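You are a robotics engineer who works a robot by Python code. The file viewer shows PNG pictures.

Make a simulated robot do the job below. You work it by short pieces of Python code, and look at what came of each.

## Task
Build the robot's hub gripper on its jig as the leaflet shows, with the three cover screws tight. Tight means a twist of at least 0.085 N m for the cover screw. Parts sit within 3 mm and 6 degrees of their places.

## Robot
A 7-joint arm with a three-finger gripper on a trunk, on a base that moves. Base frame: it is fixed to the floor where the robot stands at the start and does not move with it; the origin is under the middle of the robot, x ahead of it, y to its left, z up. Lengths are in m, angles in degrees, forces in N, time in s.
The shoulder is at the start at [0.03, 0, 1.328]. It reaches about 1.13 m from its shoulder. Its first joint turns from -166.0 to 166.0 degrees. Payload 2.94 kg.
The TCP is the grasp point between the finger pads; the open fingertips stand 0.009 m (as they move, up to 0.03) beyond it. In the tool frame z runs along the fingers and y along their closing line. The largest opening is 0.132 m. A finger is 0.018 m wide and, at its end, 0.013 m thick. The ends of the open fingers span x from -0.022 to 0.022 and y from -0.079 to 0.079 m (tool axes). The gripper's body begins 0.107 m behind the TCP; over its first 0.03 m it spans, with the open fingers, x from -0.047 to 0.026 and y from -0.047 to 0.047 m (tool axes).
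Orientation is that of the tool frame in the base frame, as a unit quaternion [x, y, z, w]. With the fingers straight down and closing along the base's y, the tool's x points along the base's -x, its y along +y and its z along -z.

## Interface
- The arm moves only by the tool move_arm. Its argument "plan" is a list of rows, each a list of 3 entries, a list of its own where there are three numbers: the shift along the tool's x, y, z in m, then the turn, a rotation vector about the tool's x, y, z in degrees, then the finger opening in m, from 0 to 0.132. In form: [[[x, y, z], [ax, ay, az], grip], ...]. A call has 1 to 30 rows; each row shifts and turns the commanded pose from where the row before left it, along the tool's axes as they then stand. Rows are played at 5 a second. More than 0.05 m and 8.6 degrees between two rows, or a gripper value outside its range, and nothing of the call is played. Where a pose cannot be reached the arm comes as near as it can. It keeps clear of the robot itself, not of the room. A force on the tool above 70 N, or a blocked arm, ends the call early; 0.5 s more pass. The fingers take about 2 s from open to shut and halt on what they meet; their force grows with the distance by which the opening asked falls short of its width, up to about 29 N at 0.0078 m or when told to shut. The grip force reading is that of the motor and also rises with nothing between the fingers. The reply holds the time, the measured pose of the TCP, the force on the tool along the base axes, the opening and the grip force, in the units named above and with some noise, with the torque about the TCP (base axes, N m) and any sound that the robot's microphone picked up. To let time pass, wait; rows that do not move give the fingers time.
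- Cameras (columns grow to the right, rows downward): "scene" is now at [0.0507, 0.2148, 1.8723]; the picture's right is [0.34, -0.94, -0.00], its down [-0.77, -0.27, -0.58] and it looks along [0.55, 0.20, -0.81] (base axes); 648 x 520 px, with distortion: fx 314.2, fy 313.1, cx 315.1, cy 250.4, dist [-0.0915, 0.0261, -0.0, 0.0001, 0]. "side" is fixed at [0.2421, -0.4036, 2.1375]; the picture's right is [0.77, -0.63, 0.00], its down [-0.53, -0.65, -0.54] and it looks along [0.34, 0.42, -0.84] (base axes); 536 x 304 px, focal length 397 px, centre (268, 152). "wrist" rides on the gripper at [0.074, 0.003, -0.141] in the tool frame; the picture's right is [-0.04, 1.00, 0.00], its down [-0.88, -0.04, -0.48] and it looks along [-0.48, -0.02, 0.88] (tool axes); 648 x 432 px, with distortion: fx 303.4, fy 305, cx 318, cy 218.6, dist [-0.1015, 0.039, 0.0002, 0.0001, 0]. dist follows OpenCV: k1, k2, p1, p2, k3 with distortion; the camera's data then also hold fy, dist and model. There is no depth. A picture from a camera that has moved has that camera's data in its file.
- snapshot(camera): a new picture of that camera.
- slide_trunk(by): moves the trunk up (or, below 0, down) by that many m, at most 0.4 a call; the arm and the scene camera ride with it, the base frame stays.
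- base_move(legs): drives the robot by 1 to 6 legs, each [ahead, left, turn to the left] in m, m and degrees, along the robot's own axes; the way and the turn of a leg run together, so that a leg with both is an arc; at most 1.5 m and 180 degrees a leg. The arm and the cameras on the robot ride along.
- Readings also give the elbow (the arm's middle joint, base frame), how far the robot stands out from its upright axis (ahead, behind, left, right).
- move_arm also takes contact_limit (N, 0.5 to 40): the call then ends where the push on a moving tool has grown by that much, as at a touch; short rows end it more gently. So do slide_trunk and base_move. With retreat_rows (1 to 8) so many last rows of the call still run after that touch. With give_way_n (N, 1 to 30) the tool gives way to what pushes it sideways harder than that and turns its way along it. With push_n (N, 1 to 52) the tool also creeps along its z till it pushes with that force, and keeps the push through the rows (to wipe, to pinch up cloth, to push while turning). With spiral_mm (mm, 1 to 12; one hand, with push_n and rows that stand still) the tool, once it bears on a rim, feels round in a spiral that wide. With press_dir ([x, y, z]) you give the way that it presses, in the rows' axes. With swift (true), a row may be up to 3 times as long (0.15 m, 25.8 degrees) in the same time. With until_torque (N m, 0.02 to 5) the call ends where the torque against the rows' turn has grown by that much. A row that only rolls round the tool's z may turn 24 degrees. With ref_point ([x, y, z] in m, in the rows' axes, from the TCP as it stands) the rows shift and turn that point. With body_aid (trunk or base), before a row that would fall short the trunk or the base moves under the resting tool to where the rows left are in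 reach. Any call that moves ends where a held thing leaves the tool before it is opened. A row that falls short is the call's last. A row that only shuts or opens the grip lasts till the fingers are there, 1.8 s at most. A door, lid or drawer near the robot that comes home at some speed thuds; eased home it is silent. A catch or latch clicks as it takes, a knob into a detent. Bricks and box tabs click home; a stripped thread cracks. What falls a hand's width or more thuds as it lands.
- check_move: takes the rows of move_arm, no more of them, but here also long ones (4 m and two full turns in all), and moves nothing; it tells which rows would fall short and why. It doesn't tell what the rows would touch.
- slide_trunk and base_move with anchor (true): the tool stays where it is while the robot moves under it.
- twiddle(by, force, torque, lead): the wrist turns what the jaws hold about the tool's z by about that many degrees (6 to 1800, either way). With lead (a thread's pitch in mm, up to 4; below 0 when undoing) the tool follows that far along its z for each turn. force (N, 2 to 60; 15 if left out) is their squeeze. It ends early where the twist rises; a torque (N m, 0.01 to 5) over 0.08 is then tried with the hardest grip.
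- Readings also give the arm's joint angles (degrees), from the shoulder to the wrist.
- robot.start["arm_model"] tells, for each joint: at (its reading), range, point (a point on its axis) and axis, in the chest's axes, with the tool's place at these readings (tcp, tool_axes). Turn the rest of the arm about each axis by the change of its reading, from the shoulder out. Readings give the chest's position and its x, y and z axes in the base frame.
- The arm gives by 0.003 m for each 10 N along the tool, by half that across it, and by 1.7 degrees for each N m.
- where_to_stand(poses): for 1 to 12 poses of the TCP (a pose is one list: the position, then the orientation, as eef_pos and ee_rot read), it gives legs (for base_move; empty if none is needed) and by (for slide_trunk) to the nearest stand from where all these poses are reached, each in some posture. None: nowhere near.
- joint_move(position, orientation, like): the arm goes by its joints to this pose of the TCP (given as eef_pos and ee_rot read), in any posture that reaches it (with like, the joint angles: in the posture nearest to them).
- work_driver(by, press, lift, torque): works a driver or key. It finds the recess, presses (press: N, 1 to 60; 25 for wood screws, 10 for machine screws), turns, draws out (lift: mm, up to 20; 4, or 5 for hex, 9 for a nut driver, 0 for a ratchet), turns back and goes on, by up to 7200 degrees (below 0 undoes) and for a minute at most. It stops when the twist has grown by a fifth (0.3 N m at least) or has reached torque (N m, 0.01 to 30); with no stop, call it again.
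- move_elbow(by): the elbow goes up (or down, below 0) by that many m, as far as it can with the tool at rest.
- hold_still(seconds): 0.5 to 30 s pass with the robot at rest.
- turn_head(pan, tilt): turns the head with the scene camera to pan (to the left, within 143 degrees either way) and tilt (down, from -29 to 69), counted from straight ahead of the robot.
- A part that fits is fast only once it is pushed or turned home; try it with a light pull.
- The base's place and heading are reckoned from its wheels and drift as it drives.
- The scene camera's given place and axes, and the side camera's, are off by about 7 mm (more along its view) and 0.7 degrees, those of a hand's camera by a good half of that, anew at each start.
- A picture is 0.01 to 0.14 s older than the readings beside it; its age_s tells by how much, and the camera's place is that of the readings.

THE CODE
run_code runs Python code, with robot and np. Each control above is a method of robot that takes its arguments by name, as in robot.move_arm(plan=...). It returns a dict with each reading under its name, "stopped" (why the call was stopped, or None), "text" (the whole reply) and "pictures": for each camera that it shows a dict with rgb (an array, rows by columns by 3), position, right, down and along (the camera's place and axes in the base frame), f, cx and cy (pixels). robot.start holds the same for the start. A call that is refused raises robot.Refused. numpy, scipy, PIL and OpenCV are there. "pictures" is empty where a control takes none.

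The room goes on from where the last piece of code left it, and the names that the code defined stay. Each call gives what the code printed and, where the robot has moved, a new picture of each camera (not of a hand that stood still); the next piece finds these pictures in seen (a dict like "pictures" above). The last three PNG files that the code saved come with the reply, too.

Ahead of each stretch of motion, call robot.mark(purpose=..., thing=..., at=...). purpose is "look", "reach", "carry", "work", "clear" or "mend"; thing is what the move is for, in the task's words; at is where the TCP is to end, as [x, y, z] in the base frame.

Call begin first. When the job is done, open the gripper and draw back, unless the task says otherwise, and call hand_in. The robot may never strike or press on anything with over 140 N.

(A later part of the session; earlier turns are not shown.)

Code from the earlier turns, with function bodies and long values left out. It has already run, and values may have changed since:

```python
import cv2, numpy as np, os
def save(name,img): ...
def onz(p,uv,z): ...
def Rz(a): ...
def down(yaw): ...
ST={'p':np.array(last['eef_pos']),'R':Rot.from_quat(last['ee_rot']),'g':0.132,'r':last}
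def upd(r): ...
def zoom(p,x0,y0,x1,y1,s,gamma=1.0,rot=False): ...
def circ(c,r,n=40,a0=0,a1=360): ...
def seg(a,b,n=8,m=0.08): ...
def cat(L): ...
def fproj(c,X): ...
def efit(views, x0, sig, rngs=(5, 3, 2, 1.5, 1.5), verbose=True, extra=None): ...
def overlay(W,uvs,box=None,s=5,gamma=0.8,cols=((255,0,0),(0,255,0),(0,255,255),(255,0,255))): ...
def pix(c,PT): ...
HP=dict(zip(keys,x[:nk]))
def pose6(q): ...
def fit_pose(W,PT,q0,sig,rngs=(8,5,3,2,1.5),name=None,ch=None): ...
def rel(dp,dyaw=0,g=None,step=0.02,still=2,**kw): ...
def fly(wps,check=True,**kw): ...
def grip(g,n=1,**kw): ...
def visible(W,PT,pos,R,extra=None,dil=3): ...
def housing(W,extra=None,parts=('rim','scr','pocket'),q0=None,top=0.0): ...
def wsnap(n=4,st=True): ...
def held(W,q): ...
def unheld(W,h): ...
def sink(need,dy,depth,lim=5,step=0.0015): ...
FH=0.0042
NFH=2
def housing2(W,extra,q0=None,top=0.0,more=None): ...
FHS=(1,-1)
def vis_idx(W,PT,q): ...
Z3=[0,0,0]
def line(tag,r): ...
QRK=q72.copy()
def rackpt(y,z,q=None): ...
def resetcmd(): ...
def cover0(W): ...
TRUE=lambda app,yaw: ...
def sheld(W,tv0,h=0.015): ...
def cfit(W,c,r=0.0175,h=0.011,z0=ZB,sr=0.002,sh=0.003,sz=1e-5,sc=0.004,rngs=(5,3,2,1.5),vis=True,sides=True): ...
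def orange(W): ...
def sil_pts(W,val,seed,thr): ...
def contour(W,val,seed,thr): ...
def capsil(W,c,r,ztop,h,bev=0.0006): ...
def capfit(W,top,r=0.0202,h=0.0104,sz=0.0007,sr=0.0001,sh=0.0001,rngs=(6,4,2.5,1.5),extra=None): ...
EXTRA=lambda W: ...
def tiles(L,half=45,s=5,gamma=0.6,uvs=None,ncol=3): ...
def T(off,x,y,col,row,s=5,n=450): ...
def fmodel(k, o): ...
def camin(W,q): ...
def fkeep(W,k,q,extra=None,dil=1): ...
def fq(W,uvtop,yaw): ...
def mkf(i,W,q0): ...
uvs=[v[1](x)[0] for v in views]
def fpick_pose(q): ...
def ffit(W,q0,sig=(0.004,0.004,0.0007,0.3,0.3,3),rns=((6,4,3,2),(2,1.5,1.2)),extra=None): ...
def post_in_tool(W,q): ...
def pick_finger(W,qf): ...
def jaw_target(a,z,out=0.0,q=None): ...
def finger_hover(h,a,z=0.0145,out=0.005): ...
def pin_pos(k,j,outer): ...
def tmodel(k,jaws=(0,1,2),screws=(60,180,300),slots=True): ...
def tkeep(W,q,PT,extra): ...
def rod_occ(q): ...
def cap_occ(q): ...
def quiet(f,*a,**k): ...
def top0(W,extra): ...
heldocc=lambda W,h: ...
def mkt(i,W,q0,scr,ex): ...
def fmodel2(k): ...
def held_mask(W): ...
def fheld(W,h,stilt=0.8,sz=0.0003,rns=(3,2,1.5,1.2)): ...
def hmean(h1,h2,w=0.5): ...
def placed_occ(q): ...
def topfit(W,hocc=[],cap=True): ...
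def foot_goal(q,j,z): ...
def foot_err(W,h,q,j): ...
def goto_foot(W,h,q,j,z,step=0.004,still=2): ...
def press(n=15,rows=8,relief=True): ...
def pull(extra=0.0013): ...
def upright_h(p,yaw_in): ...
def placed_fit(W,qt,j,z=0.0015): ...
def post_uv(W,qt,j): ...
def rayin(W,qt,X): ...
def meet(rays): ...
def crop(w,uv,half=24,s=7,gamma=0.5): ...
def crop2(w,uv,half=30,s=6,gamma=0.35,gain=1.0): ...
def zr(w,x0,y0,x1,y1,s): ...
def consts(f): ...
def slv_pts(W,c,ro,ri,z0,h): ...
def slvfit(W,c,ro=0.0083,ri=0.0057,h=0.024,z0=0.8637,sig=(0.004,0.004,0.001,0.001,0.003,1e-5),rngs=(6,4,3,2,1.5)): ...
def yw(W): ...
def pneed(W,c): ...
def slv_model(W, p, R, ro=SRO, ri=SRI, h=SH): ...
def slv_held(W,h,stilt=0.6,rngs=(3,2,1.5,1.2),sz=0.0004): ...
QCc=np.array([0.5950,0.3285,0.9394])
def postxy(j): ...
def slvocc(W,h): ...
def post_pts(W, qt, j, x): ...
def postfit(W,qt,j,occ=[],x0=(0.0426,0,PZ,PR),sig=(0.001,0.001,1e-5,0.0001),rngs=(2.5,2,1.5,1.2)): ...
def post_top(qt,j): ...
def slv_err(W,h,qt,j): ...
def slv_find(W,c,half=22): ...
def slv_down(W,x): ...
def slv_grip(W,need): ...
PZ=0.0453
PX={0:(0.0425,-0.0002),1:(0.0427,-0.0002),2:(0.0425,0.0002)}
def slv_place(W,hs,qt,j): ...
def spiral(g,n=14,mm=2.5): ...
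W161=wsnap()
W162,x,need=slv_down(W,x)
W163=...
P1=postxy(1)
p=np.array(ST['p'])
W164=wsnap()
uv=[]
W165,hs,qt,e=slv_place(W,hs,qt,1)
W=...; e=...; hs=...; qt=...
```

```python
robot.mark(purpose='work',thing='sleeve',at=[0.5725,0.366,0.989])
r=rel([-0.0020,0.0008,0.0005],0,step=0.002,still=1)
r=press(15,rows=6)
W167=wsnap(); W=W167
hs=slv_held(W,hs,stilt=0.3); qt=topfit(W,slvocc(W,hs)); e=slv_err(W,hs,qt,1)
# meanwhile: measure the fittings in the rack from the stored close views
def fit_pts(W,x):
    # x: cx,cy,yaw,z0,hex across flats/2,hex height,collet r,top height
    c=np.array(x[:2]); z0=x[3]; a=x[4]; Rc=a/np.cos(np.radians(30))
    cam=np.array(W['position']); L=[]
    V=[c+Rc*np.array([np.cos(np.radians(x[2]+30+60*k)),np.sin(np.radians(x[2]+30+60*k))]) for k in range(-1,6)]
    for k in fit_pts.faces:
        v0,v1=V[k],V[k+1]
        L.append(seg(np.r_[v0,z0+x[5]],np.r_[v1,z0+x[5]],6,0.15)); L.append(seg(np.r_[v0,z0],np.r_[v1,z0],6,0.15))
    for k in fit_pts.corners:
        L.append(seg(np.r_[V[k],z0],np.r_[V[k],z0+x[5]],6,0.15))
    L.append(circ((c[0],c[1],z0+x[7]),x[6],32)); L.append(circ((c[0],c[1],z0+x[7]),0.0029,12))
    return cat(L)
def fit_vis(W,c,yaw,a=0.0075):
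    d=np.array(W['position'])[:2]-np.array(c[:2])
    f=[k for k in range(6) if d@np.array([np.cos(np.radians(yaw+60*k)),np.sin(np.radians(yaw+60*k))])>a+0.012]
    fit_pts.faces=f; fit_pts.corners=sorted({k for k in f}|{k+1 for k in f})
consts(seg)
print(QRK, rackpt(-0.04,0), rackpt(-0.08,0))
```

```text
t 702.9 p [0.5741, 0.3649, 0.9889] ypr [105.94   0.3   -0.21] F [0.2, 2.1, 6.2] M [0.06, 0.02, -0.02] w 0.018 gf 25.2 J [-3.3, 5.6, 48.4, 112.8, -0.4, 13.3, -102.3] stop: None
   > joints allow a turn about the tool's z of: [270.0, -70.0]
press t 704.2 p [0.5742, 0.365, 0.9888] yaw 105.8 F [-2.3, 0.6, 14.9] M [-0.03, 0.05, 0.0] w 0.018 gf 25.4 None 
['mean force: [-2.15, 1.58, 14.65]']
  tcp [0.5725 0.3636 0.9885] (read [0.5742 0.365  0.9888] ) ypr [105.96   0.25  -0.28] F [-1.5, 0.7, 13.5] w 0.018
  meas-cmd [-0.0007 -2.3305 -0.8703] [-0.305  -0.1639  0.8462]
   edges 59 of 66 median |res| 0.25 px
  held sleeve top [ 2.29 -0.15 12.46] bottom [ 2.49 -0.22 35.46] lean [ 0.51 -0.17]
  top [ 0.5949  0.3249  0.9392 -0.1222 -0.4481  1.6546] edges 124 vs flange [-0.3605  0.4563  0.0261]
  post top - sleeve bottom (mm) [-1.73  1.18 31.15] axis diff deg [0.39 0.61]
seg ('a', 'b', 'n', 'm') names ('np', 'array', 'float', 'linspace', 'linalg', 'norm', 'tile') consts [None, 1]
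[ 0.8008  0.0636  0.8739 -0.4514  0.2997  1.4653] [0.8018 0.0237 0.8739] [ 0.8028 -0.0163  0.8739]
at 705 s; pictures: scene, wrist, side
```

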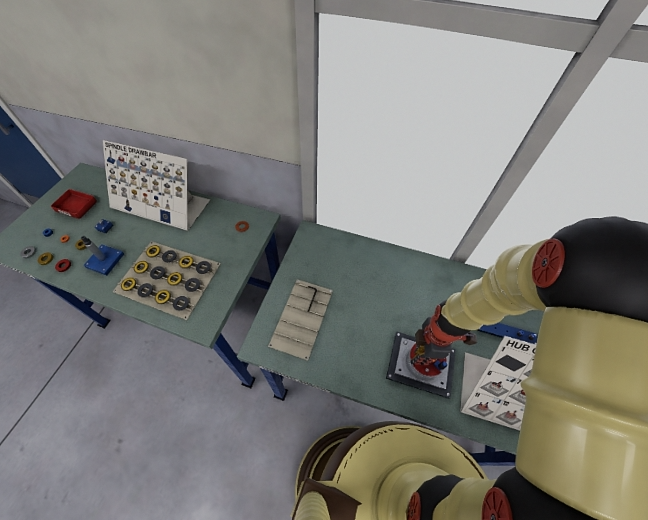

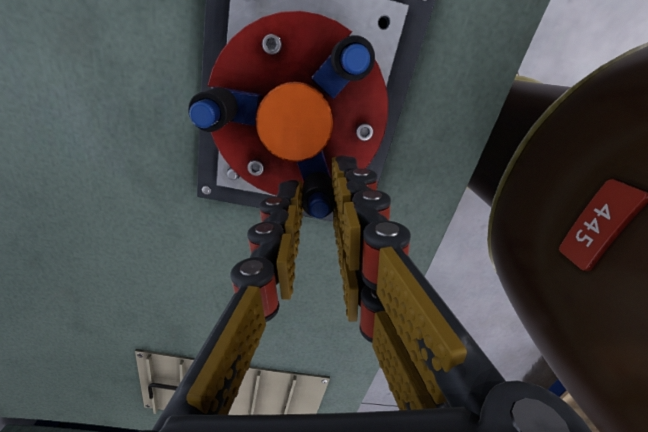

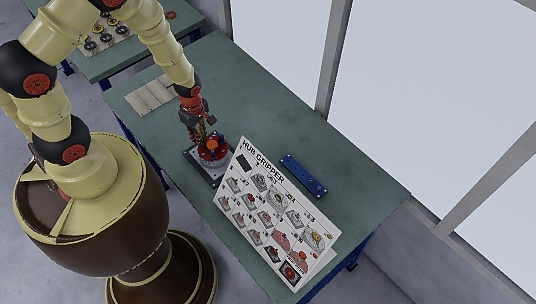

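```python
SLEEVED=[0,1,2]
def blue_top(W,X,half=26):
    uv=np.ravel(fproj(W,np.array(X)[None])); u,v=int(uv[0]),int(uv[1])
    g=W['rgb'].astype(float)[v-half:v+half+1,u-half:u+half+1]
    b=cv2.GaussianBlur(g[...,2],(0,0),0.7)
    hi=b>0.8*b.max(); hi=cv2.morphologyEx(hi.astype(np.uint8),cv2.MORPH_CLOSE,np.ones((3,3),np.uint8))
    cs,_=cv2.findContours(hi,cv2.RETR_EXTERNAL,cv2.CHAIN_APPROX_NONE); c=max(cs,key=cv2.contourArea)
    M=cv2.moments(c); return np.array([M['m10']/M['m00']+u-half,M['m01']/M['m00']+v-half])
def hexfit(W,c,yaw,z0=0.8739,dims=(0.0075,0.0155,0.0069,0.0215),sd=(0.0004,0.001,0.0002,0.0007),syaw=6,sz=0.0003,rngs=(3,2,1.5,1.2)):
    fit_vis(W,c,yaw)
    x0=np.r_[c[:2],yaw,z0,dims]
    ok=vis_idx(W,fit_pts(W,x0),np.zeros(6))
    def fn(x): return pix(W,tuple(a[ok] for a in fit_pts(W,x)))
    x=efit([(W,fn)],x0,np.r_[0.002,0.002,syaw,sz,sd],rngs)
    hexfit.uv=fn(x)[0]
    print('  fitting xy',np.round(x[:2],4),'yaw %.1f'%x[2],'z0 %.4f'%x[3],'dims',np.round(x[4:]*1000,2))
    return x
tl=[]
for w in (W161,W162,W163):
    for y in (-0.04,-0.08):
        X=rackpt(y,0.0215)+w['tR'].apply([0.0024,-0.0004,0])
        uv=blue_top(w,X); c=np.ravel(onz(w,uv,0.8739+0.0215))
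        # coarse yaw search by edge support
        best=None
        for yaw in range(-30,30,6):
            xx=quiet(hexfit,w,c,yaw,syaw=0.01,rngs=(1.5,),sd=(1e-5,1e-5,1e-5,1e-5))
            g=cv2.GaussianBlur(w['rgb'].astype(np.float32),(0,0),0.7); gm=np.sqrt((cv2.Sobel(g,cv2.CV_32F,1,0)**2+cv2.Sobel(g,cv2.CV_32F,0,1)**2).sum(2))
            uu=hexfit.uv[:-44]; s=np.mean(gm[np.round(uu[:,1]).astype(int),np.round(uu[:,0]).astype(int)])
            if best is None or s>best[0]: best=(s,yaw)
        x=hexfit(w,c,best[1])
        u,v=np.ravel(fproj(w,np.r_[x[:2],0.885][None])).astype(int)
        tl.append(overlay(w,[hexfit.uv],box=(u-32,v-32,u+32,v+32),s=6,gamma=0.6))
save('a.png',np.vstack([np.hstack(tl[0::2]),np.hstack(tl[1::2])]))
```

```text
edges 110 of 110 median |res| 0.20 px
  fitting xy [0.8032 0.0254] yaw -0.8 z0 0.8738 dims [ 6.91 12.81  6.75 19.92]
   edges 109 of 110 median |res| 0.17 px
  fitting xy [ 0.8043 -0.0153] yaw -0.5 z0 0.8739 dims [ 6.91 13.31  6.88 20.34]
   edges 101 of 110 median |res| 0.23 px
  fitting xy [0.8032 0.0224] yaw 23.1 z0 0.8739 dims [ 7.57 14.92  6.74 20.85]
   edges 110 of 110 median |res| 0.15 px
  fitting xy [ 0.8037 -0.0174] yaw -0.4 z0 0.8738 dims [ 6.93 13.33  6.87 20.17]
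   edges 106 of 110 median |res| 0.19 px
  fitting xy [0.8033 0.0221] yaw -0.7 z0 0.8739 dims [ 6.82 15.17  6.72 21.99]
   edges 109 of 110 median |res| 0.17 px
  fitting xy [ 0.8035 -0.0166] yaw 0.1 z0 0.8738 dims [ 6.89 13.47  6.84 20.24]
at 705 s; pictures: a.png
```

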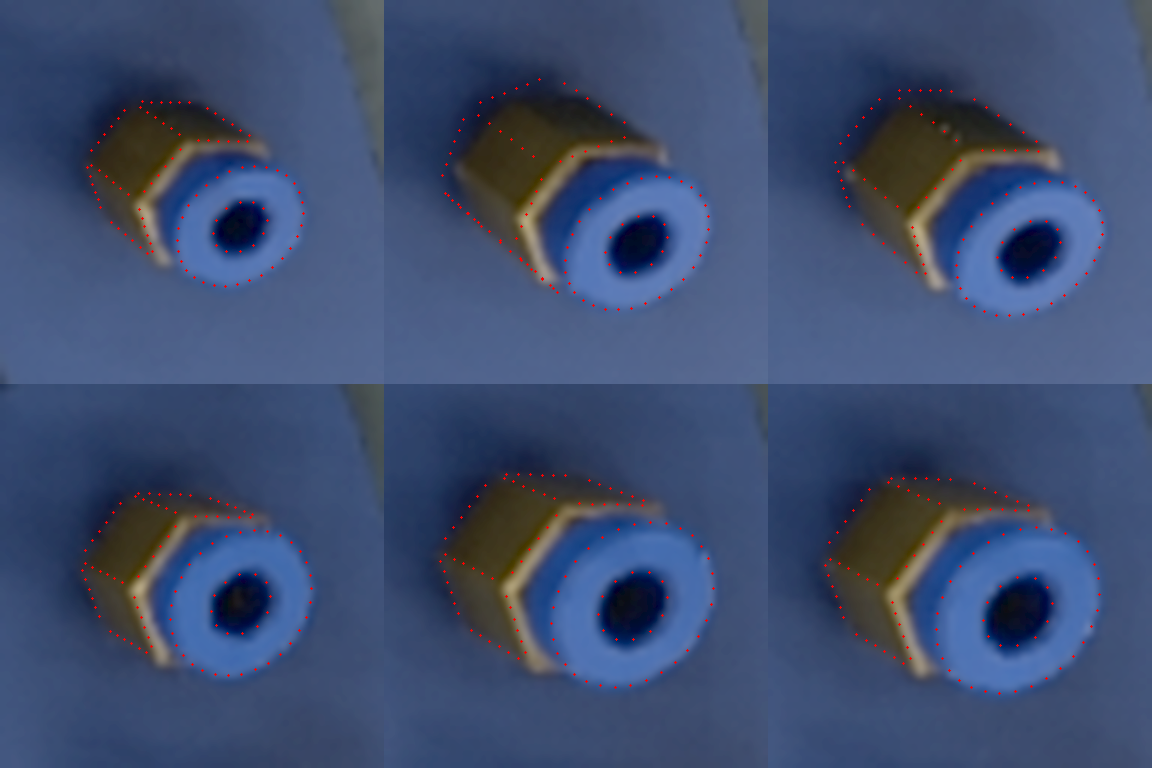

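```python
FD=(0.00695,0.0133,0.00685,0.0202)
F1=np.ravel(TRUE([0.8033,0.0235,0],62))[:2]; F2=np.ravel(TRUE([0.8038,-0.0165,0],62))[:2]; print(F1,F2)
p=np.array(ST['p'])
robot.mark(purpose='clear',thing='sleeve',at=list(p+[0,0,0.05]))
r=robot.move_arm(plan=[[[0,0,-0.0045],Z3,0.008],[Z3,Z3,0.029]]); upd(r); line('ease',r); resetcmd()
_=quiet(wsnap); p=np.array(ST['p']); ST['g']=0.029
robot.mark(purpose='reach',thing='fitting',at=[F1[0],F1[1],0.904])
r=fly([(p+[0,0,0.052],ST['R'],0.029),(np.array([0.78,0.30,1.04]),down(72),0.026),(np.r_[F1,0.985],down(30.5),0.026),(np.r_[F1,0.934],down(30.5),0.026)],rad=0.025)
W168=wsnap(); W=W168
def fit_find(W,c0):
    X=np.r_[c0[:2]+W['tR'].apply([0.0024,-0.0004,0])[:2],0.8739+FD[3]]
    uv=blue_top(W,X,18); c=np.ravel(onz(W,uv,0.8739+FD[3]))
    x=hexfit(W,c,0.0,dims=FD,sd=(0.0001,0.0003,0.0001,0.0003),syaw=3,sz=0.0008)
    u,v=np.ravel(fproj(W,np.r_[x[:2],0.885][None])).astype(int)
    save('a.png',overlay(W,[hexfit.uv],box=(u-45,v-45,u+45,v+45),s=8,gamma=0.6))
    return x
x=fit_find(W,F1); print(pneed(W,x))
```

```text
[0.8041 0.0258] [ 0.8046 -0.0142]
ease t 705.6 p [0.575, 0.3645, 0.9885] yaw 105.8 F [-0.7, -0.1, -0.2] M [0.01, 0.02, 0.0] w 0.0289 gf 0.1 None 
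19 rows
t 711.2 p [0.8055, 0.0285, 0.9337] ypr [30.74  0.06  0.22] F [0.1, 0.9, 0.3] M [0.0, -0.02, 0.01] w 0.0261 gf 0.0 J [28.1, 44.1, 31.0, 67.2, 0.3, 37.4, -59.0] stop: None
   > mean force: [0.08, 0.17, -0.32]
   > joints allow a turn about the tool's z of: [230.0, -110.0]
  tcp [0.8057 0.0277 0.9344] (read [0.8055 0.0283 0.9337] ) ypr [30.7   0.1   0.16] F [0.2, 0.3, 0.3] w 0.0261
  meas-cmd [1.1811 2.4568 0.6066] [ 0.2276 -0.1275  0.2799]
   edges 62 of 86 median |res| 0.38 px
  fitting xy [0.8066 0.0248] yaw -0.5 z0 0.8741 dims [ 7.1  13.02  6.8  20.27]
[ 0.0028 -0.0015  0.    ]
at 712 s; pictures: scene, wrist, side, a.png
```

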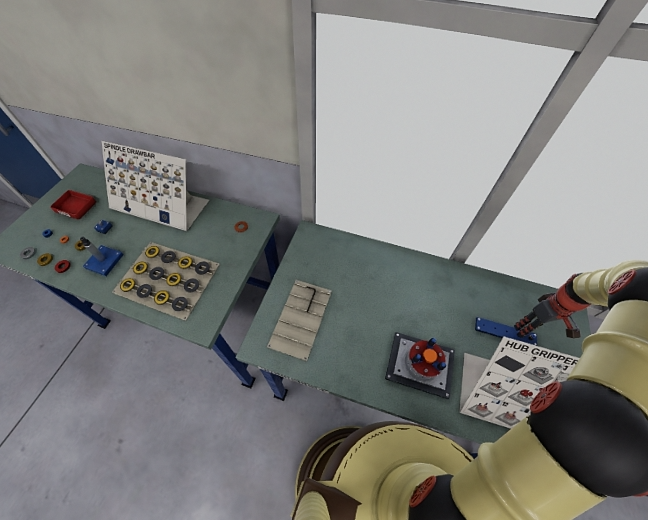

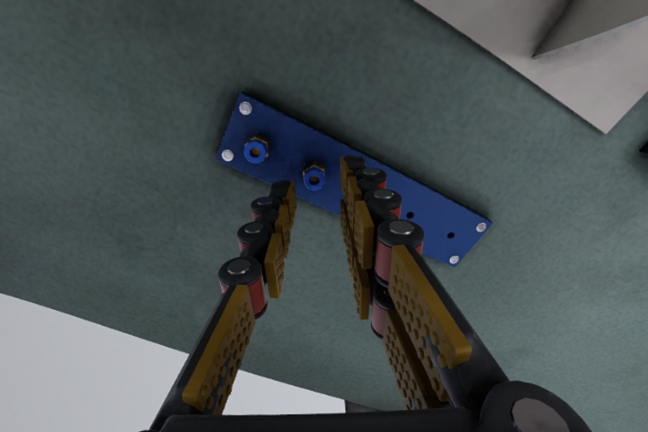

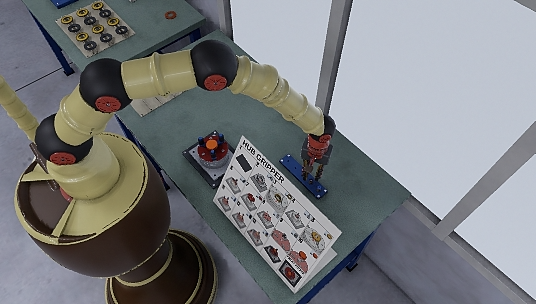

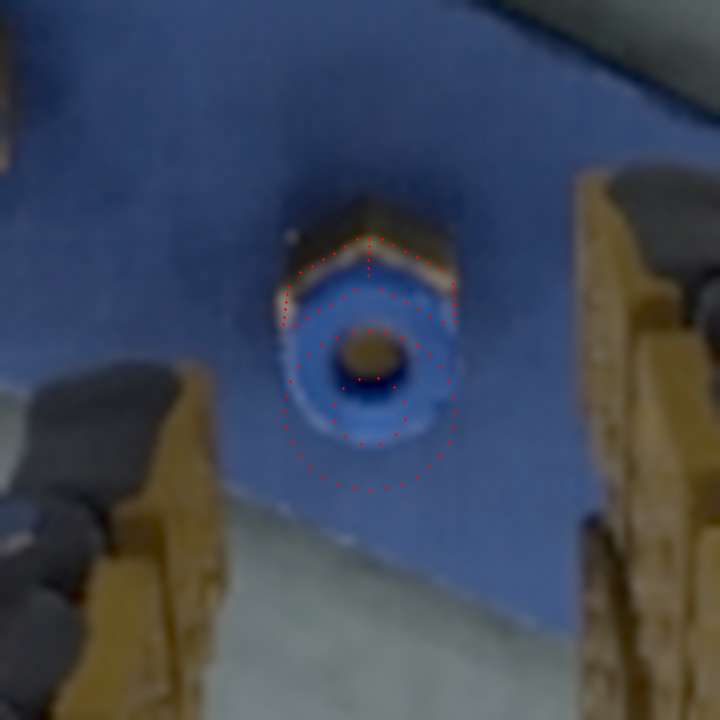

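```python
def fit_at(W,uv=None,c=None,yaw=0.0,z0=0.8739):
    if c is None: c=np.ravel(onz(W,np.array(uv,float),z0+FD[3]))
    x=hexfit(W,c,yaw,z0=z0,dims=FD,sd=(0.0001,0.0003,0.0001,0.0003),syaw=3,sz=0.0008,rngs=(2.5,2,1.5,1.2))
    u,v=np.ravel(fproj(W,np.r_[x[:2],z0+0.011][None])).astype(int)
    save('a.png',overlay(W,[hexfit.uv],box=(u-45,v-45,u+45,v+45),s=8,gamma=0.6))
    return x
u,v=np.ravel(fproj(W,np.r_[x[:2],0.885][None])).astype(int)
uv=np.array([u-45+370/8-0.5,v-45+360/8-0.5]); print(uv)
x=fit_at(W,uv); 
PADF=np.array([0.0024,-0.0005,0.0195])
def fneed(W,c): 
    d=np.r_[c[:2],0]-(W['tp']+W['tR'].apply(PADF)); d[2]=0; return d
print(fneed(W,x))
```

```text
[313.75 179.5 ]
   edges 85 of 86 median |res| 0.21 px
  fitting xy [0.8031 0.023 ] yaw 0.4 z0 0.8740 dims [ 6.98 12.9   6.84 20.39]
[-0.0008 -0.0032  0.    ]
at 712 s; pictures: a.png
```

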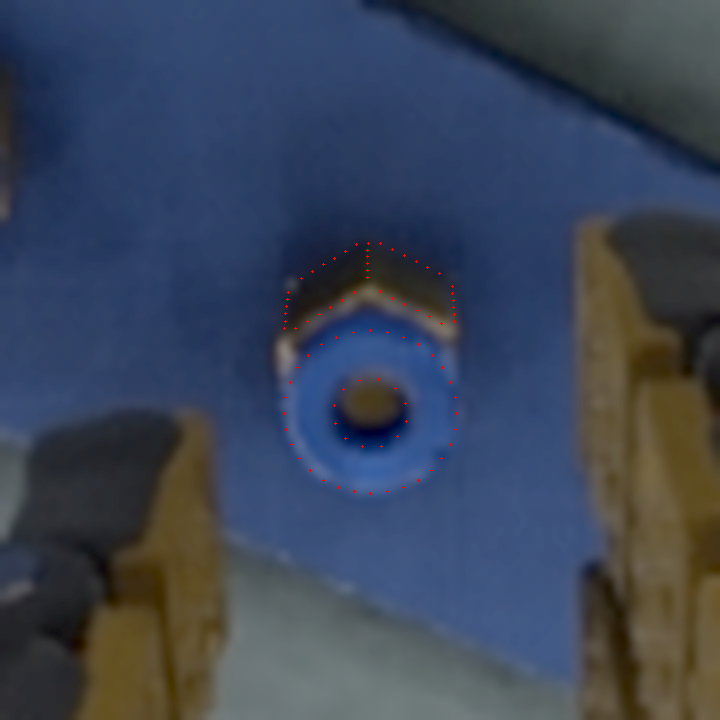

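```python
zf=0.8739+0.005+0.0251
def fit_down(W,x):
    need=fneed(W,x); dz=zf-W['tp'][2]; p=np.array(ST['p'])
    r=fly([(p+need+[0,0,-0.009],ST['R'],0.026),(p+need+[0,0,dz],ST['R'],0.026)],rad=0.004)
    W=wsnap()
    # locate by the rack-independent bore blob (brass floor / dark wall inside the blue ring)
    best=None
    for dx in (-0.002,0,0.002):
        for dy in (-0.002,0,0.002):
            xx=quiet(hexfit,W,x[:2]+[dx,dy],0.0,dims=FD,sd=(0.0001,0.0003,0.0001,0.0003),syaw=3,sz=0.0008,rngs=(2.5,2,1.5,1.2))
            g=cv2.GaussianBlur(W['rgb'].astype(np.float32),(0,0),0.6); gm=np.sqrt((cv2.Sobel(g,cv2.CV_32F,1,0)**2+cv2.Sobel(g,cv2.CV_32F,0,1)**2).sum(2))
            uu=hexfit.uv; s=np.mean(np.sqrt(gm[np.round(uu[:,1]).astype(int),np.round(uu[:,0]).astype(int)]))
            if best is None or s>best[0]: best=(s,xx)
    x=fit_at(W,c=best[1][:2]); need=fneed(W,x); print('need',need*1000,'z',W['tp'][2]-zf)
    return W,x,need
W169,x,need=fit_down(W,x); W=W169
```

```text
6 rows
t 713.0 p [0.8064, 0.0232, 0.9044] ypr [30.74  0.06  0.22] F [-0.9, -0.1, 0.6] M [-0.02, -0.04, -0.01] w 0.0261 gf 0.0 J [28.5, 47.3, 31.1, 65.2, 0.4, 36.2, -59.5] stop: None
   > mean force: [-0.43, -0.36, 0.39]
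   > joints allow a turn about the tool's z of: [230.0, -110.0]
  tcp [0.8057 0.0233 0.9062] (read [0.8065 0.0232 0.9043] ) ypr [30.83  0.09  0.21] F [-0.2, 0.5, -0.5] w 0.0261
  meas-cmd [2.0937 1.2797 2.832 ] [ 0.274  -0.1412  0.4007]
   edges 83 of 86 median |res| 0.20 px
  fitting xy [0.8028 0.0237] yaw 1.7 z0 0.8741 dims [ 6.98 13.35  6.89 20.25]
need [-1.12    1.9612  0.    ] z 0.002239970556449422
at 714 s; pictures: scene, wrist, side, a.png
```

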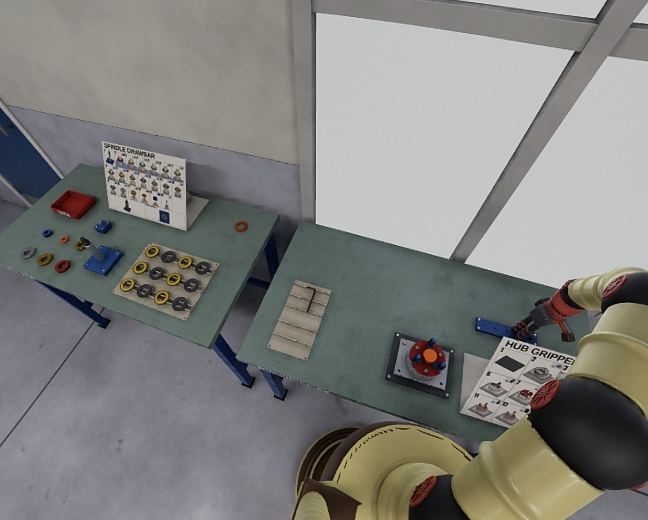

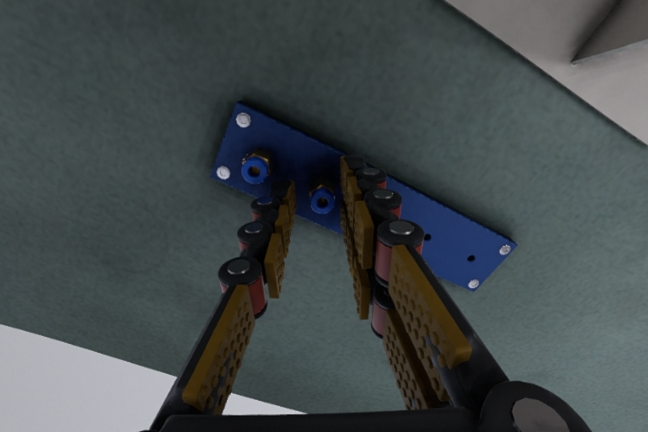

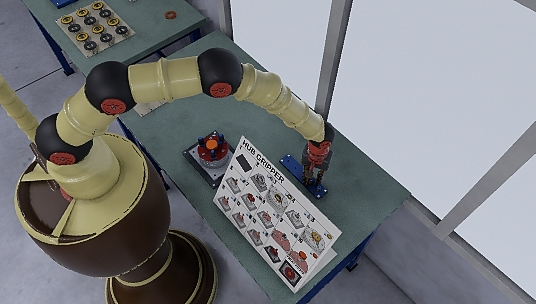

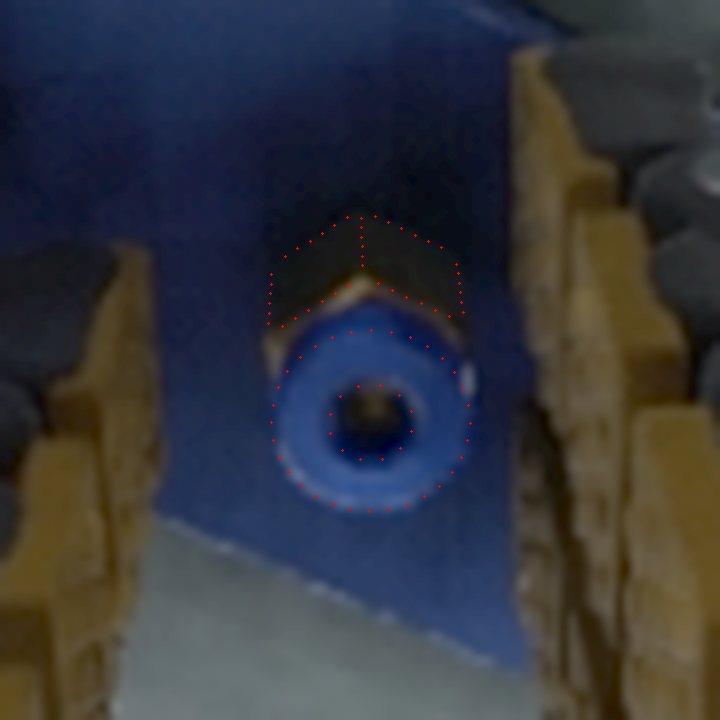

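```python
r=rel(need*0.8+[0,0,-0.0015],0,g=0.021,still=2)
W170=wsnap(); W=W170
x=fit_at(W,c=x[:2]); need=fneed(W,x); print('need',need*1000,'z',W['tp'][2]-zf)
if np.linalg.norm(need)<0.0015:
    r=grip(0.003,2)
    W171=wsnap(); W=W171
    x=fit_at(W,c=x[:2]); print('in tool',W['tR'].inv().apply(np.r_[x[:2],x[3]]-W['tp'])*1000)
```

```text
t 714.2 p [0.8057, 0.0253, 0.9027] ypr [30.74  0.23  0.41] F [0.3, 0.4, 0.4] M [-0.02, 0.0, 0.01] w 0.0208 gf 0.1 J [28.3, 47.6, 31.1, 65.1, 0.4, 36.2, -59.4] stop: None
   > mean force: [0.19, -0.03, -0.1]
   > joints allow a turn about the tool's z of: [230.0, -110.0]
  tcp [0.8042 0.0248 0.9041] (read [0.8057 0.0251 0.9027] ) ypr [30.67  0.2   0.33] F [0.3, -0.3, -0.5] w 0.0208
  meas-cmd [1.4952 1.2313 2.1814] [ 0.3943 -0.0256  0.2471]
   edges 83 of 86 median |res| 0.23 px
  fitting xy [0.8016 0.0235] yaw -0.3 z0 0.8740 dims [ 6.95 13.18  6.88 20.42]
need [-0.7377  0.2425  0.    ] z 8.404900032932261e-05
t 715.9 p [0.8053, 0.0252, 0.9027] ypr [30.74 -0.19  0.17] F [-0.2, 0.8, -0.7] M [0.02, -0.03, 0.01] w 0.014 gf 28.9 J [28.4, 47.3, 31.3, 65.4, 0.6, 35.7, -59.6] stop: None
   > mean force: [0.25, 0.14, 0.02]
   > joints allow a turn about the tool's z of: [230.0, -110.0]
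  tcp [0.8041 0.0261 0.9044] (read [0.8052 0.0252 0.9027] ) ypr [30.66 -0.07  0.2 ] F [1.2, 1.1, 0.5] w 0.014
  meas-cmd [1.3652 2.5071 2.5099] [ 0.2647 -0.2973  0.2402]
   edges 50 of 52 median |res| 0.22 px
  fitting xy [0.8021 0.0241] yaw 3.2 z0 0.8744 dims [ 6.98 13.42  6.92 20.32]
in tool [ 2.8212 -0.7343 30.0372]
at 716 s; pictures: scene, wrist, side, a.png
```

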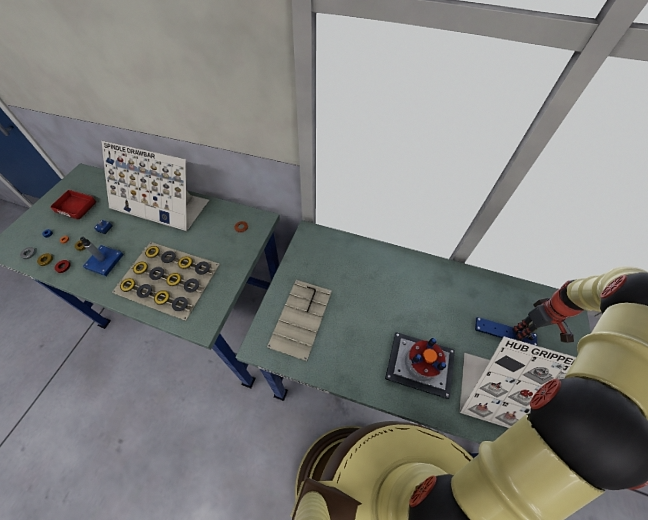

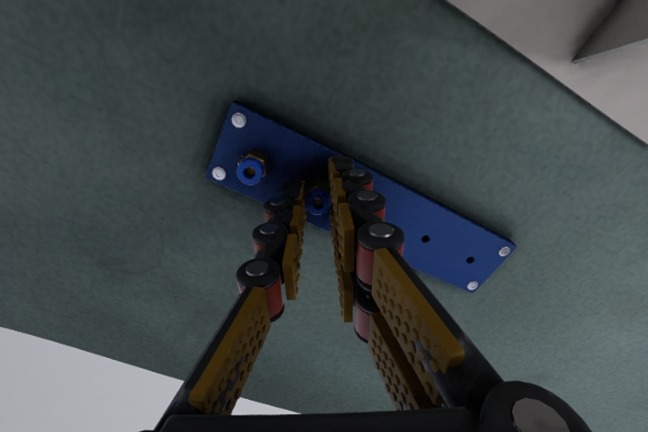

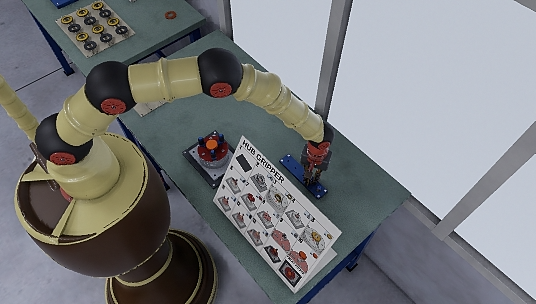

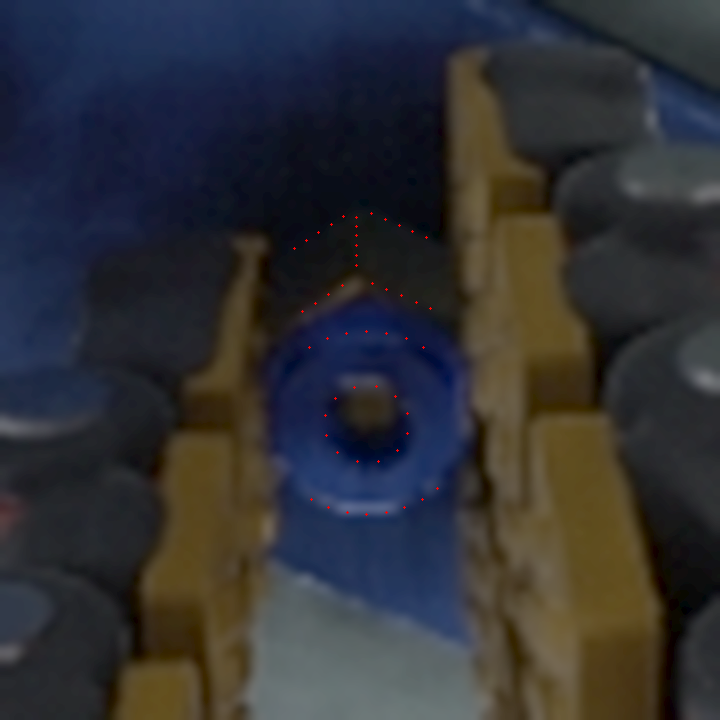

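```python
hx=held(W,np.r_[x[:2],x[3],0,0,0.6]); print(hx[0])
def holexy(s): return QCc[:2]+Rz(1.45).apply([-0.0464,s*0.0665,0])[:2]
H1=holexy(1); H2=holexy(-1); print(H1,H2)
robot.mark(purpose='carry',thing='fitting',at=[H1[0],H1[1],0.9146])
r=rel([0,0,0.016],0,step=0.005,still=0,contact_limit=12)
if r['stopped'] is None:
    p=np.array(ST['p']); o=(H1-QCc[:2])/0.081*0.003
    r=fly([(p+[0,0,0.05],ST['R'],0.003),(np.array([0.78,0.27,1.04]),down(10),0.003),(np.array([0.64,0.43,1.045]),down(-18),0.003),(np.r_[H1+o,1.035],down(-28.5),0.003),(np.r_[H1+o,0.950],down(-28.5),0.003)],rad=0.025)
W172=wsnap(); W=W172
save('a.png',zoom(W,240,110,400,270,6,0.6))
```

```text
[ 0.0028 -0.0007  0.03  ]
[0.5469 0.3938] [0.5503 0.2608]
t 717.6 p [0.8056, 0.0253, 0.9195] ypr [30.74 -0.19  0.17] F [0.3, 0.4, -0.3] M [0.01, 0.05, 0.0] w 0.014 gf 29.5 J [28.4, 45.8, 31.1, 66.1, 0.5, 36.6, -59.5] stop: None
   > joints allow a turn about the tool's z of: [230.0, -110.0]
22 rows
t 722.9 p [0.5436, 0.3983, 0.9486] ypr [-28.6   0.2  -0.3] F [-0.4, -0.3, -0.5] M [-0.02, 0.0, -0.01] w 0.014 gf 29.3 J [-9.2, 7.7, 53.3, 112.3, -1.2, 6.7, 38.9] stop: None
   > mean force: [0.05, 0.07, -0.48]
   > joints allow a turn about the tool's z of: [130.0, -360.0]
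  tcp [0.5447 0.3972 0.9483] (read [0.5442 0.3973 0.9483] ) ypr [-28.48   0.21  -0.2 ] F [-0.3, 0.0, -0.3] w 0.014
  meas-cmd [ 0.0788  1.0225 -0.4646] [ 0.0409 -0.2035  0.3404]
at 724 s; pictures: scene, wrist, side, a.png
```

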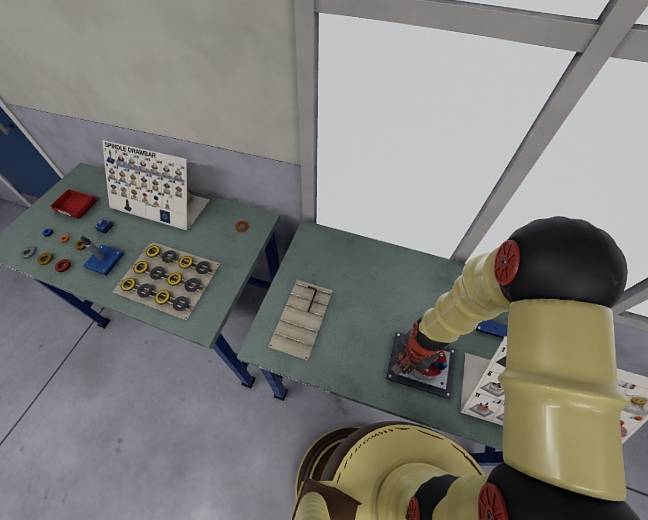

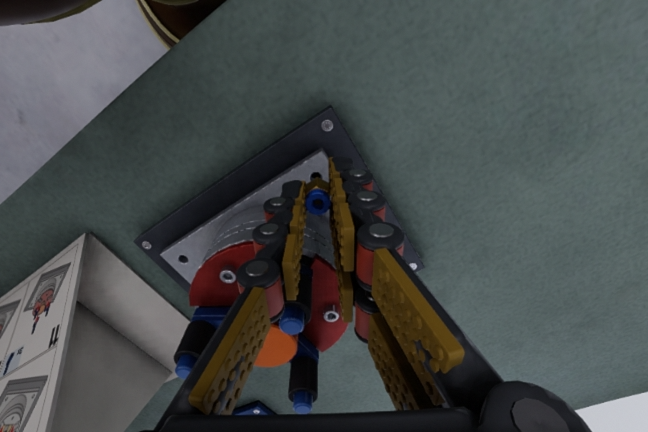

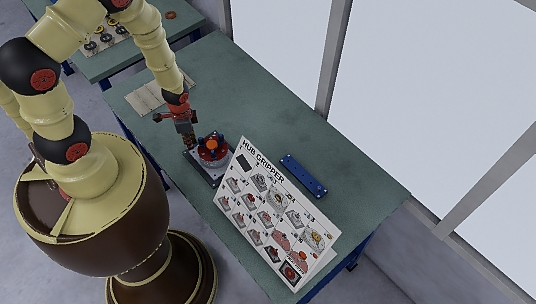

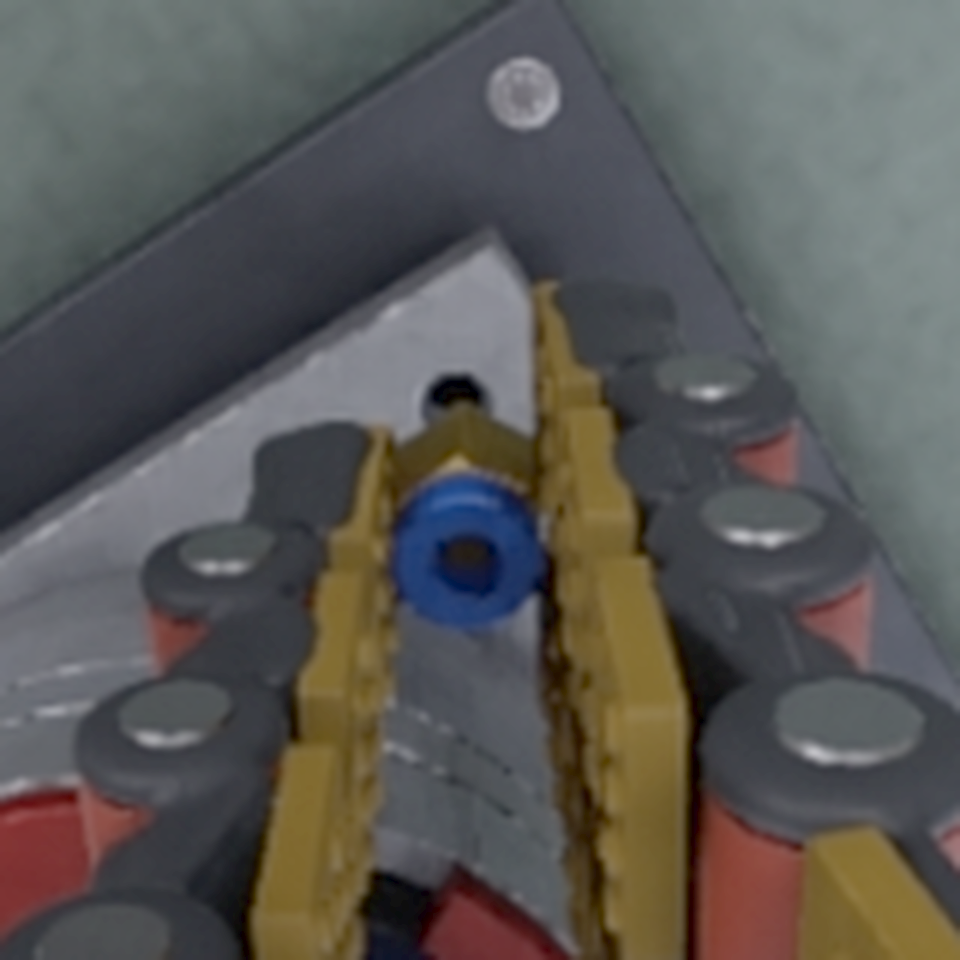

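```python
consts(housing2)
def hexpts_local(faces,corners):
    a=FD[0]; Rc=a/np.cos(np.radians(30)); L=[]
    V=[Rc*np.array([np.cos(np.radians(30+60*k)),np.sin(np.radians(30+60*k))]) for k in range(-1,6)]
    for k in faces:
        L.append(seg(np.r_[V[k],FD[1]],np.r_[V[k+1],FD[1]],6,0.15)); L.append(seg(np.r_[V[k],0],np.r_[V[k+1],0],8,0.12))
    for k in corners: L.append(seg(np.r_[V[k],0],np.r_[V[k],FD[1]],6,0.15))
    L.append(circ((0,0,FD[3]),FD[2],32)); L.append(circ((0,0,FD[3]),0.0029,12))
    return cat(L)
def fit_held(W,h,stilt=0.6,sz=0.0003):
    q0=unheld(W,h); p,R=pose6(q0)
    d=R.inv().apply(np.array(W['position'])-p)[:2]
    f=[k for k in range(6) if d@np.array([np.cos(np.radians(60*k)),np.sin(np.radians(60*k))])>0.02]
    PT=visible(W,hexpts_local(f,sorted(set(f)|{k+1 for k in f})),p,R,None,1)
    q=fit_pose(W,PT,q0,(0.001,0.001,sz,stilt,stilt,2.0),rngs=(2.5,2,1.5,1.2))
    fit_held.uv=fit_pose.uv; h=held(W,q); ax=h[1].apply([0,0,-1])
    print('  held hex foot',np.round(h[0]*1000,2),'lean',np.round(np.degrees(ax[:2]),2),'hex yaw in room %.1f'%q[5])
    return h
def hexocc(W,h):
    a=np.radians(30+60*np.arange(6)); Rc=0.0082
    L=np.vstack([np.c_[Rc*np.cos(a),Rc*np.sin(a),np.full(6,z)] for z in (0,FD[3])])
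    return [W['tp']+W['tR'].apply(h[0]+h[1].apply(L))]
hx=fit_held(W,hx)
qc=cover0(W); print(qc)
t0=top0(W,hexocc(W,hx)+placed_occ(qc)+cap_occ(qc)) if isinstance(cap_occ(qc),list) else top0(W,hexocc(W,hx)+placed_occ(qc)+[cap_occ(qc)])
print(t0)
def hole_of(q,s): 
    p,R=pose6(q); return p+R.apply([-0.0464,s*0.0665,-0.0492-0.0059])
uvs=[fit_held.uv,housing2.uv]+[fproj(W,circ(hole_of(t0,s),0.0042,20)[0]) for s in (1,-1)]
save('a.png',overlay(W,uvs,box=(130,95,430,300),s=4,gamma=0.6))
save('b.png',overlay(W,uvs,box=(285,150,355,225),s=12,gamma=0.6))
```

```text
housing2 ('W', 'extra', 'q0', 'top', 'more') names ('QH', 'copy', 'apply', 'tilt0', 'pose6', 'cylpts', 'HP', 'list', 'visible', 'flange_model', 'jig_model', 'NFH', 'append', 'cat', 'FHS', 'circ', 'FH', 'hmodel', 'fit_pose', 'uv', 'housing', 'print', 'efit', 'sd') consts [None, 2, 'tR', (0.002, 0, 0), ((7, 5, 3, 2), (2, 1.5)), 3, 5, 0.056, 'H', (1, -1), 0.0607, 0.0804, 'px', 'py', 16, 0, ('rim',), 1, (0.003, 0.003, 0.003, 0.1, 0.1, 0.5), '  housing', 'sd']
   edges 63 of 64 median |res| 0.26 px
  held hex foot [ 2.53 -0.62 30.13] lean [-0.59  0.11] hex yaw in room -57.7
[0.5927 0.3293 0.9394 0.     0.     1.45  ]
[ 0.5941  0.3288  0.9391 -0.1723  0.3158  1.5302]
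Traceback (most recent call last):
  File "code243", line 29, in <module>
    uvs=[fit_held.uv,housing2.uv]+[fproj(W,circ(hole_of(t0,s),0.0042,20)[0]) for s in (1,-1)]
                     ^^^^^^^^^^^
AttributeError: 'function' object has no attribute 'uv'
at 724 s; pictures: none, as the robot has not moved
```

```python
print(FH,FHS,NFH,HP)
def hole_of(q,s): 
    p,R=pose6(q); return p+R.apply([-0.0464,s*0.0665,-0.0492-0.0059])
uvs=[fit_held.uv,housing.uv]+[fproj(W,circ(hole_of(t0,s),0.0042,20)[0]) for s in (1,-1)]
print(hole_of(t0,1))
save('a.png',overlay(W,uvs,box=(130,95,430,300),s=4,gamma=0.6))
save('b.png',overlay(W,uvs,box=(285,150,355,225),s=12,gamma=0.6))
```

```text
0.0042 (1, -1) 2 {'H': np.float64(0.04924340552288362), 'R': np.float64(0.05499998051298375), 'Rs': np.float64(0.041194865099444256), 'rs': np.float64(0.002738252655430255), 'px': np.float64(0.04638297521963966), 'py': np.float64(0.06654272163024873), 'rb': np.float64(0.0049466755242639), 'rsm': np.float64(0.003950564350854768), 'Lx': np.float64(0.06069761239552732), 'Ly': np.float64(0.08039899337485192), 'sw': np.float64(0.009340041159031864), 'sr': np.float64(0.031070856164742623), 'se': np.float64(0.04899282274682965)}
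[0.5456 0.3939 0.8841]
at 724 s; pictures: a.png, b.png
```

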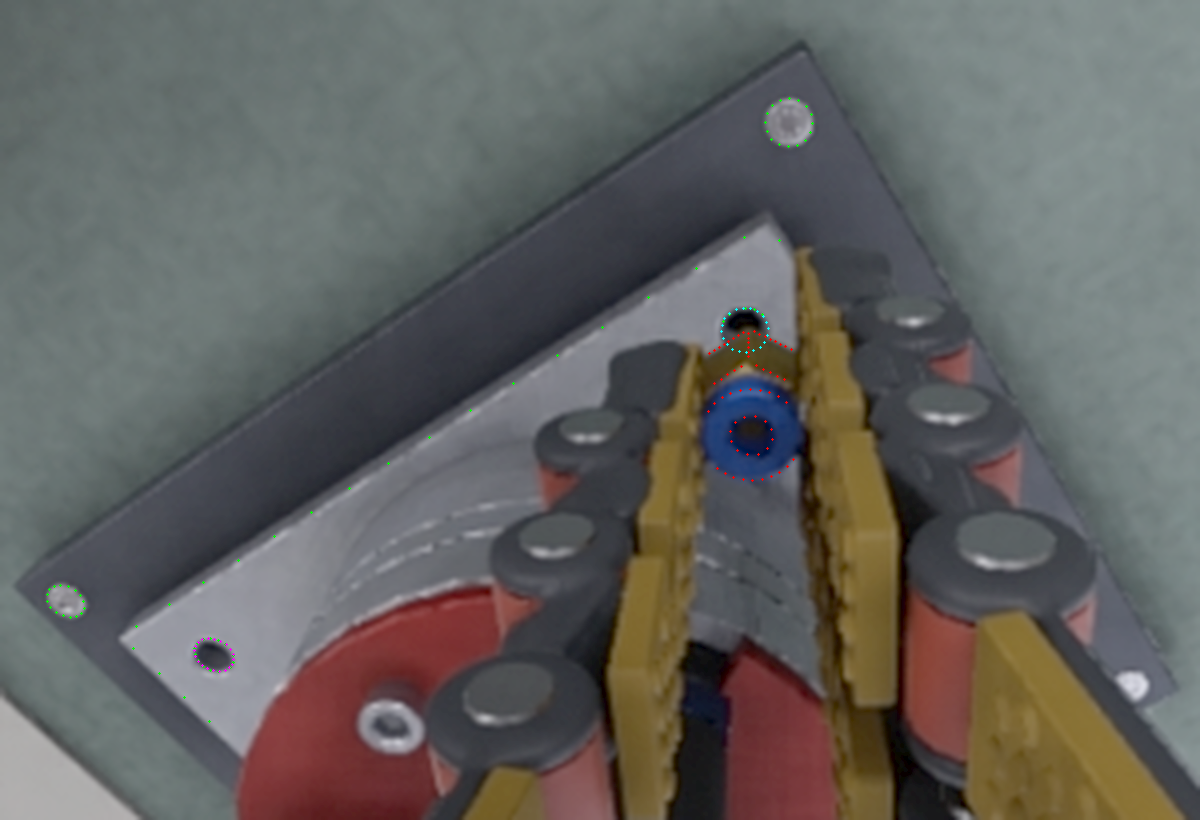

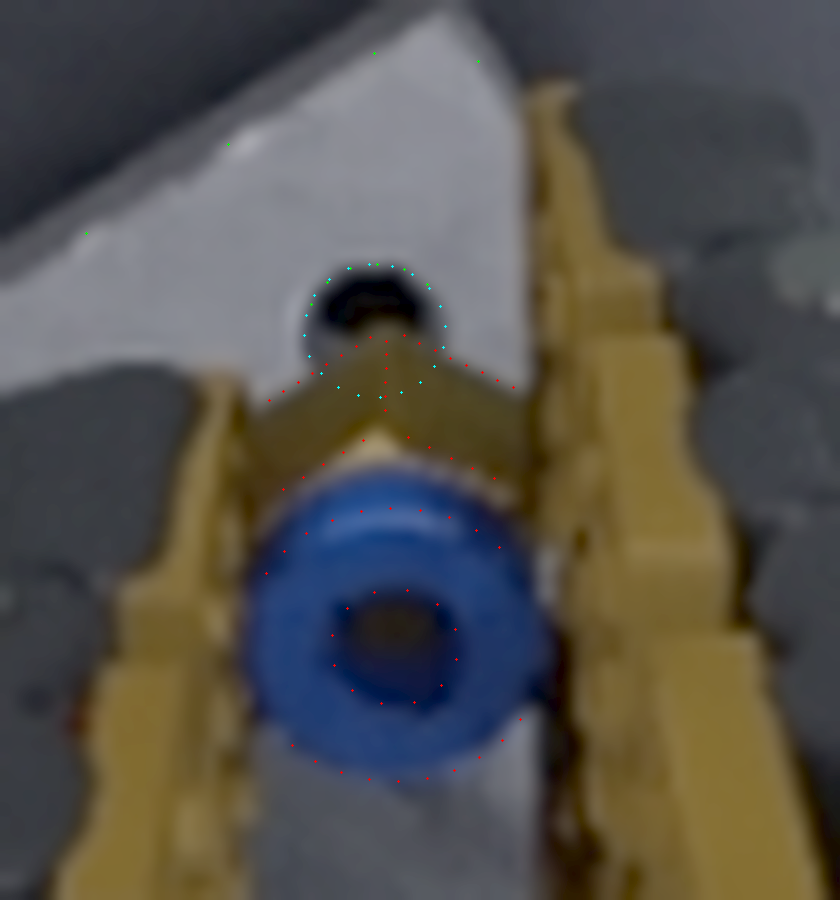

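```python
def flangefit(W,h):
    qc=cover0(W); co=cap_occ(qc); co=co if isinstance(co,list) else [co]
    return top0(W,hexocc(W,h)+placed_occ(qc)+co)
def fit_err(W,h,q,s):
    b=W['tp']+W['tR'].apply(h[0]+h[1].apply([0,0,-0.006])); b[2]+=0.006
    e=hole_of(q,s)-b
    ax=(W['tR']*h[1]).apply([0,0,1]); az=pose6(q)[1].apply([0,0,1])
    print('  hole - hex foot (mm)',np.round(e*1000,2),'axis diff deg',np.round(np.degrees((ax-az)[:2]),2))
    return e
e=fit_err(W,hx,t0,1)
r=rel(e+[0,0,0.013],0,step=0.006,still=2)
W173=wsnap(); W=W173
hx=fit_held(W,hx,stilt=0.3); t0=flangefit(W,hx); e=fit_err(W,hx,t0,1)
need=e.copy(); need[2]=0
if np.linalg.norm(need)<0.0025:
    r=sink(need*0.85,0,-e[2]+0.003,lim=3.5,step=0.0012)
    W174=wsnap(); W=W174
    hx=fit_held(W,hx,stilt=0.3); t0=flangefit(W,hx); e=fit_err(W,hx,t0,1)
save('b.png',overlay(W,[fit_held.uv,housing.uv,fproj(W,circ(hole_of(t0,1),0.0042,20)[0])],box=(275,140,365,230),s=10,gamma=0.6))
```

```text
hole - hex foot (mm) [  3.48  -3.78 -34.07] axis diff deg [-0.67  0.21]
t 725.3 p [0.5474, 0.3928, 0.9277] ypr [-28.6   -0.05  -0.25] F [0.0, -0.4, -0.4] M [0.01, -0.01, -0.02] w 0.014 gf 29.0 J [-8.2, 10.5, 54.8, 110.1, -1.1, 4.4, 37.9] stop: None
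   > mean force: [-0.12, 0.12, -0.3]
   > joints allow a turn about the tool's z of: [300.0, -360.0]
  tcp [0.548  0.3915 0.9291] (read [0.5476 0.3927 0.9276] ) ypr [-28.58  -0.08  -0.15] F [-0.1, 0.3, -0.2] w 0.014
  meas-cmd [-0.0504 -0.872   1.4163] [ 0.0822 -0.4982  0.2402]
   edges 63 of 65 median |res| 0.28 px
  held hex foot [ 2.51 -0.5  30.2 ] lean [-0.67  0.29] hex yaw in room -60.0
  hole - hex foot (mm) [  0.02   1.09 -13.05] axis diff deg [-1.11  0.04]
t 728.1 p [0.5502, 0.3928, 0.9206] ypr [-28.6   -0.05  -0.25] F [-0.3, -0.2, -0.1] M [-0.01, -0.02, -0.01] w 0.014 gf 29.1 J [-8.3, 11.5, 55.2, 109.2, -1.2, 3.9, 38.0] stop: stopped in row 9: the force on the tool changed by as much as was asked; the commanded pose now lies on the row's line, as far along as the tool got
   > joints allow a turn about the tool's z of: [300.0, -360.0]
   > stopped in row 9: the force on the tool changed by as much as was asked; the commanded pose now lies on the row's line, as far along as the tool got
  tcp [0.5487 0.3928 0.9214] (read [0.55   0.3927 0.9207] ) ypr [-28.6   -0.07  -0.17] F [-0.2, 0.1, 0.7] w 0.014
  meas-cmd [ 0.7215 -0.4279  0.7926] [ 0.0699 -0.484   0.2221]
   edges 63 of 65 median |res| 0.25 px
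  held hex foot [ 2.47 -0.74 30.27] lean [-0.79  0.25] hex yaw in room -61.0
  hole - hex foot (mm) [-1.35  0.72 -6.09] axis diff deg [-1.19  0.14]
at 729 s; pictures: scene, wrist, side, b.png
```

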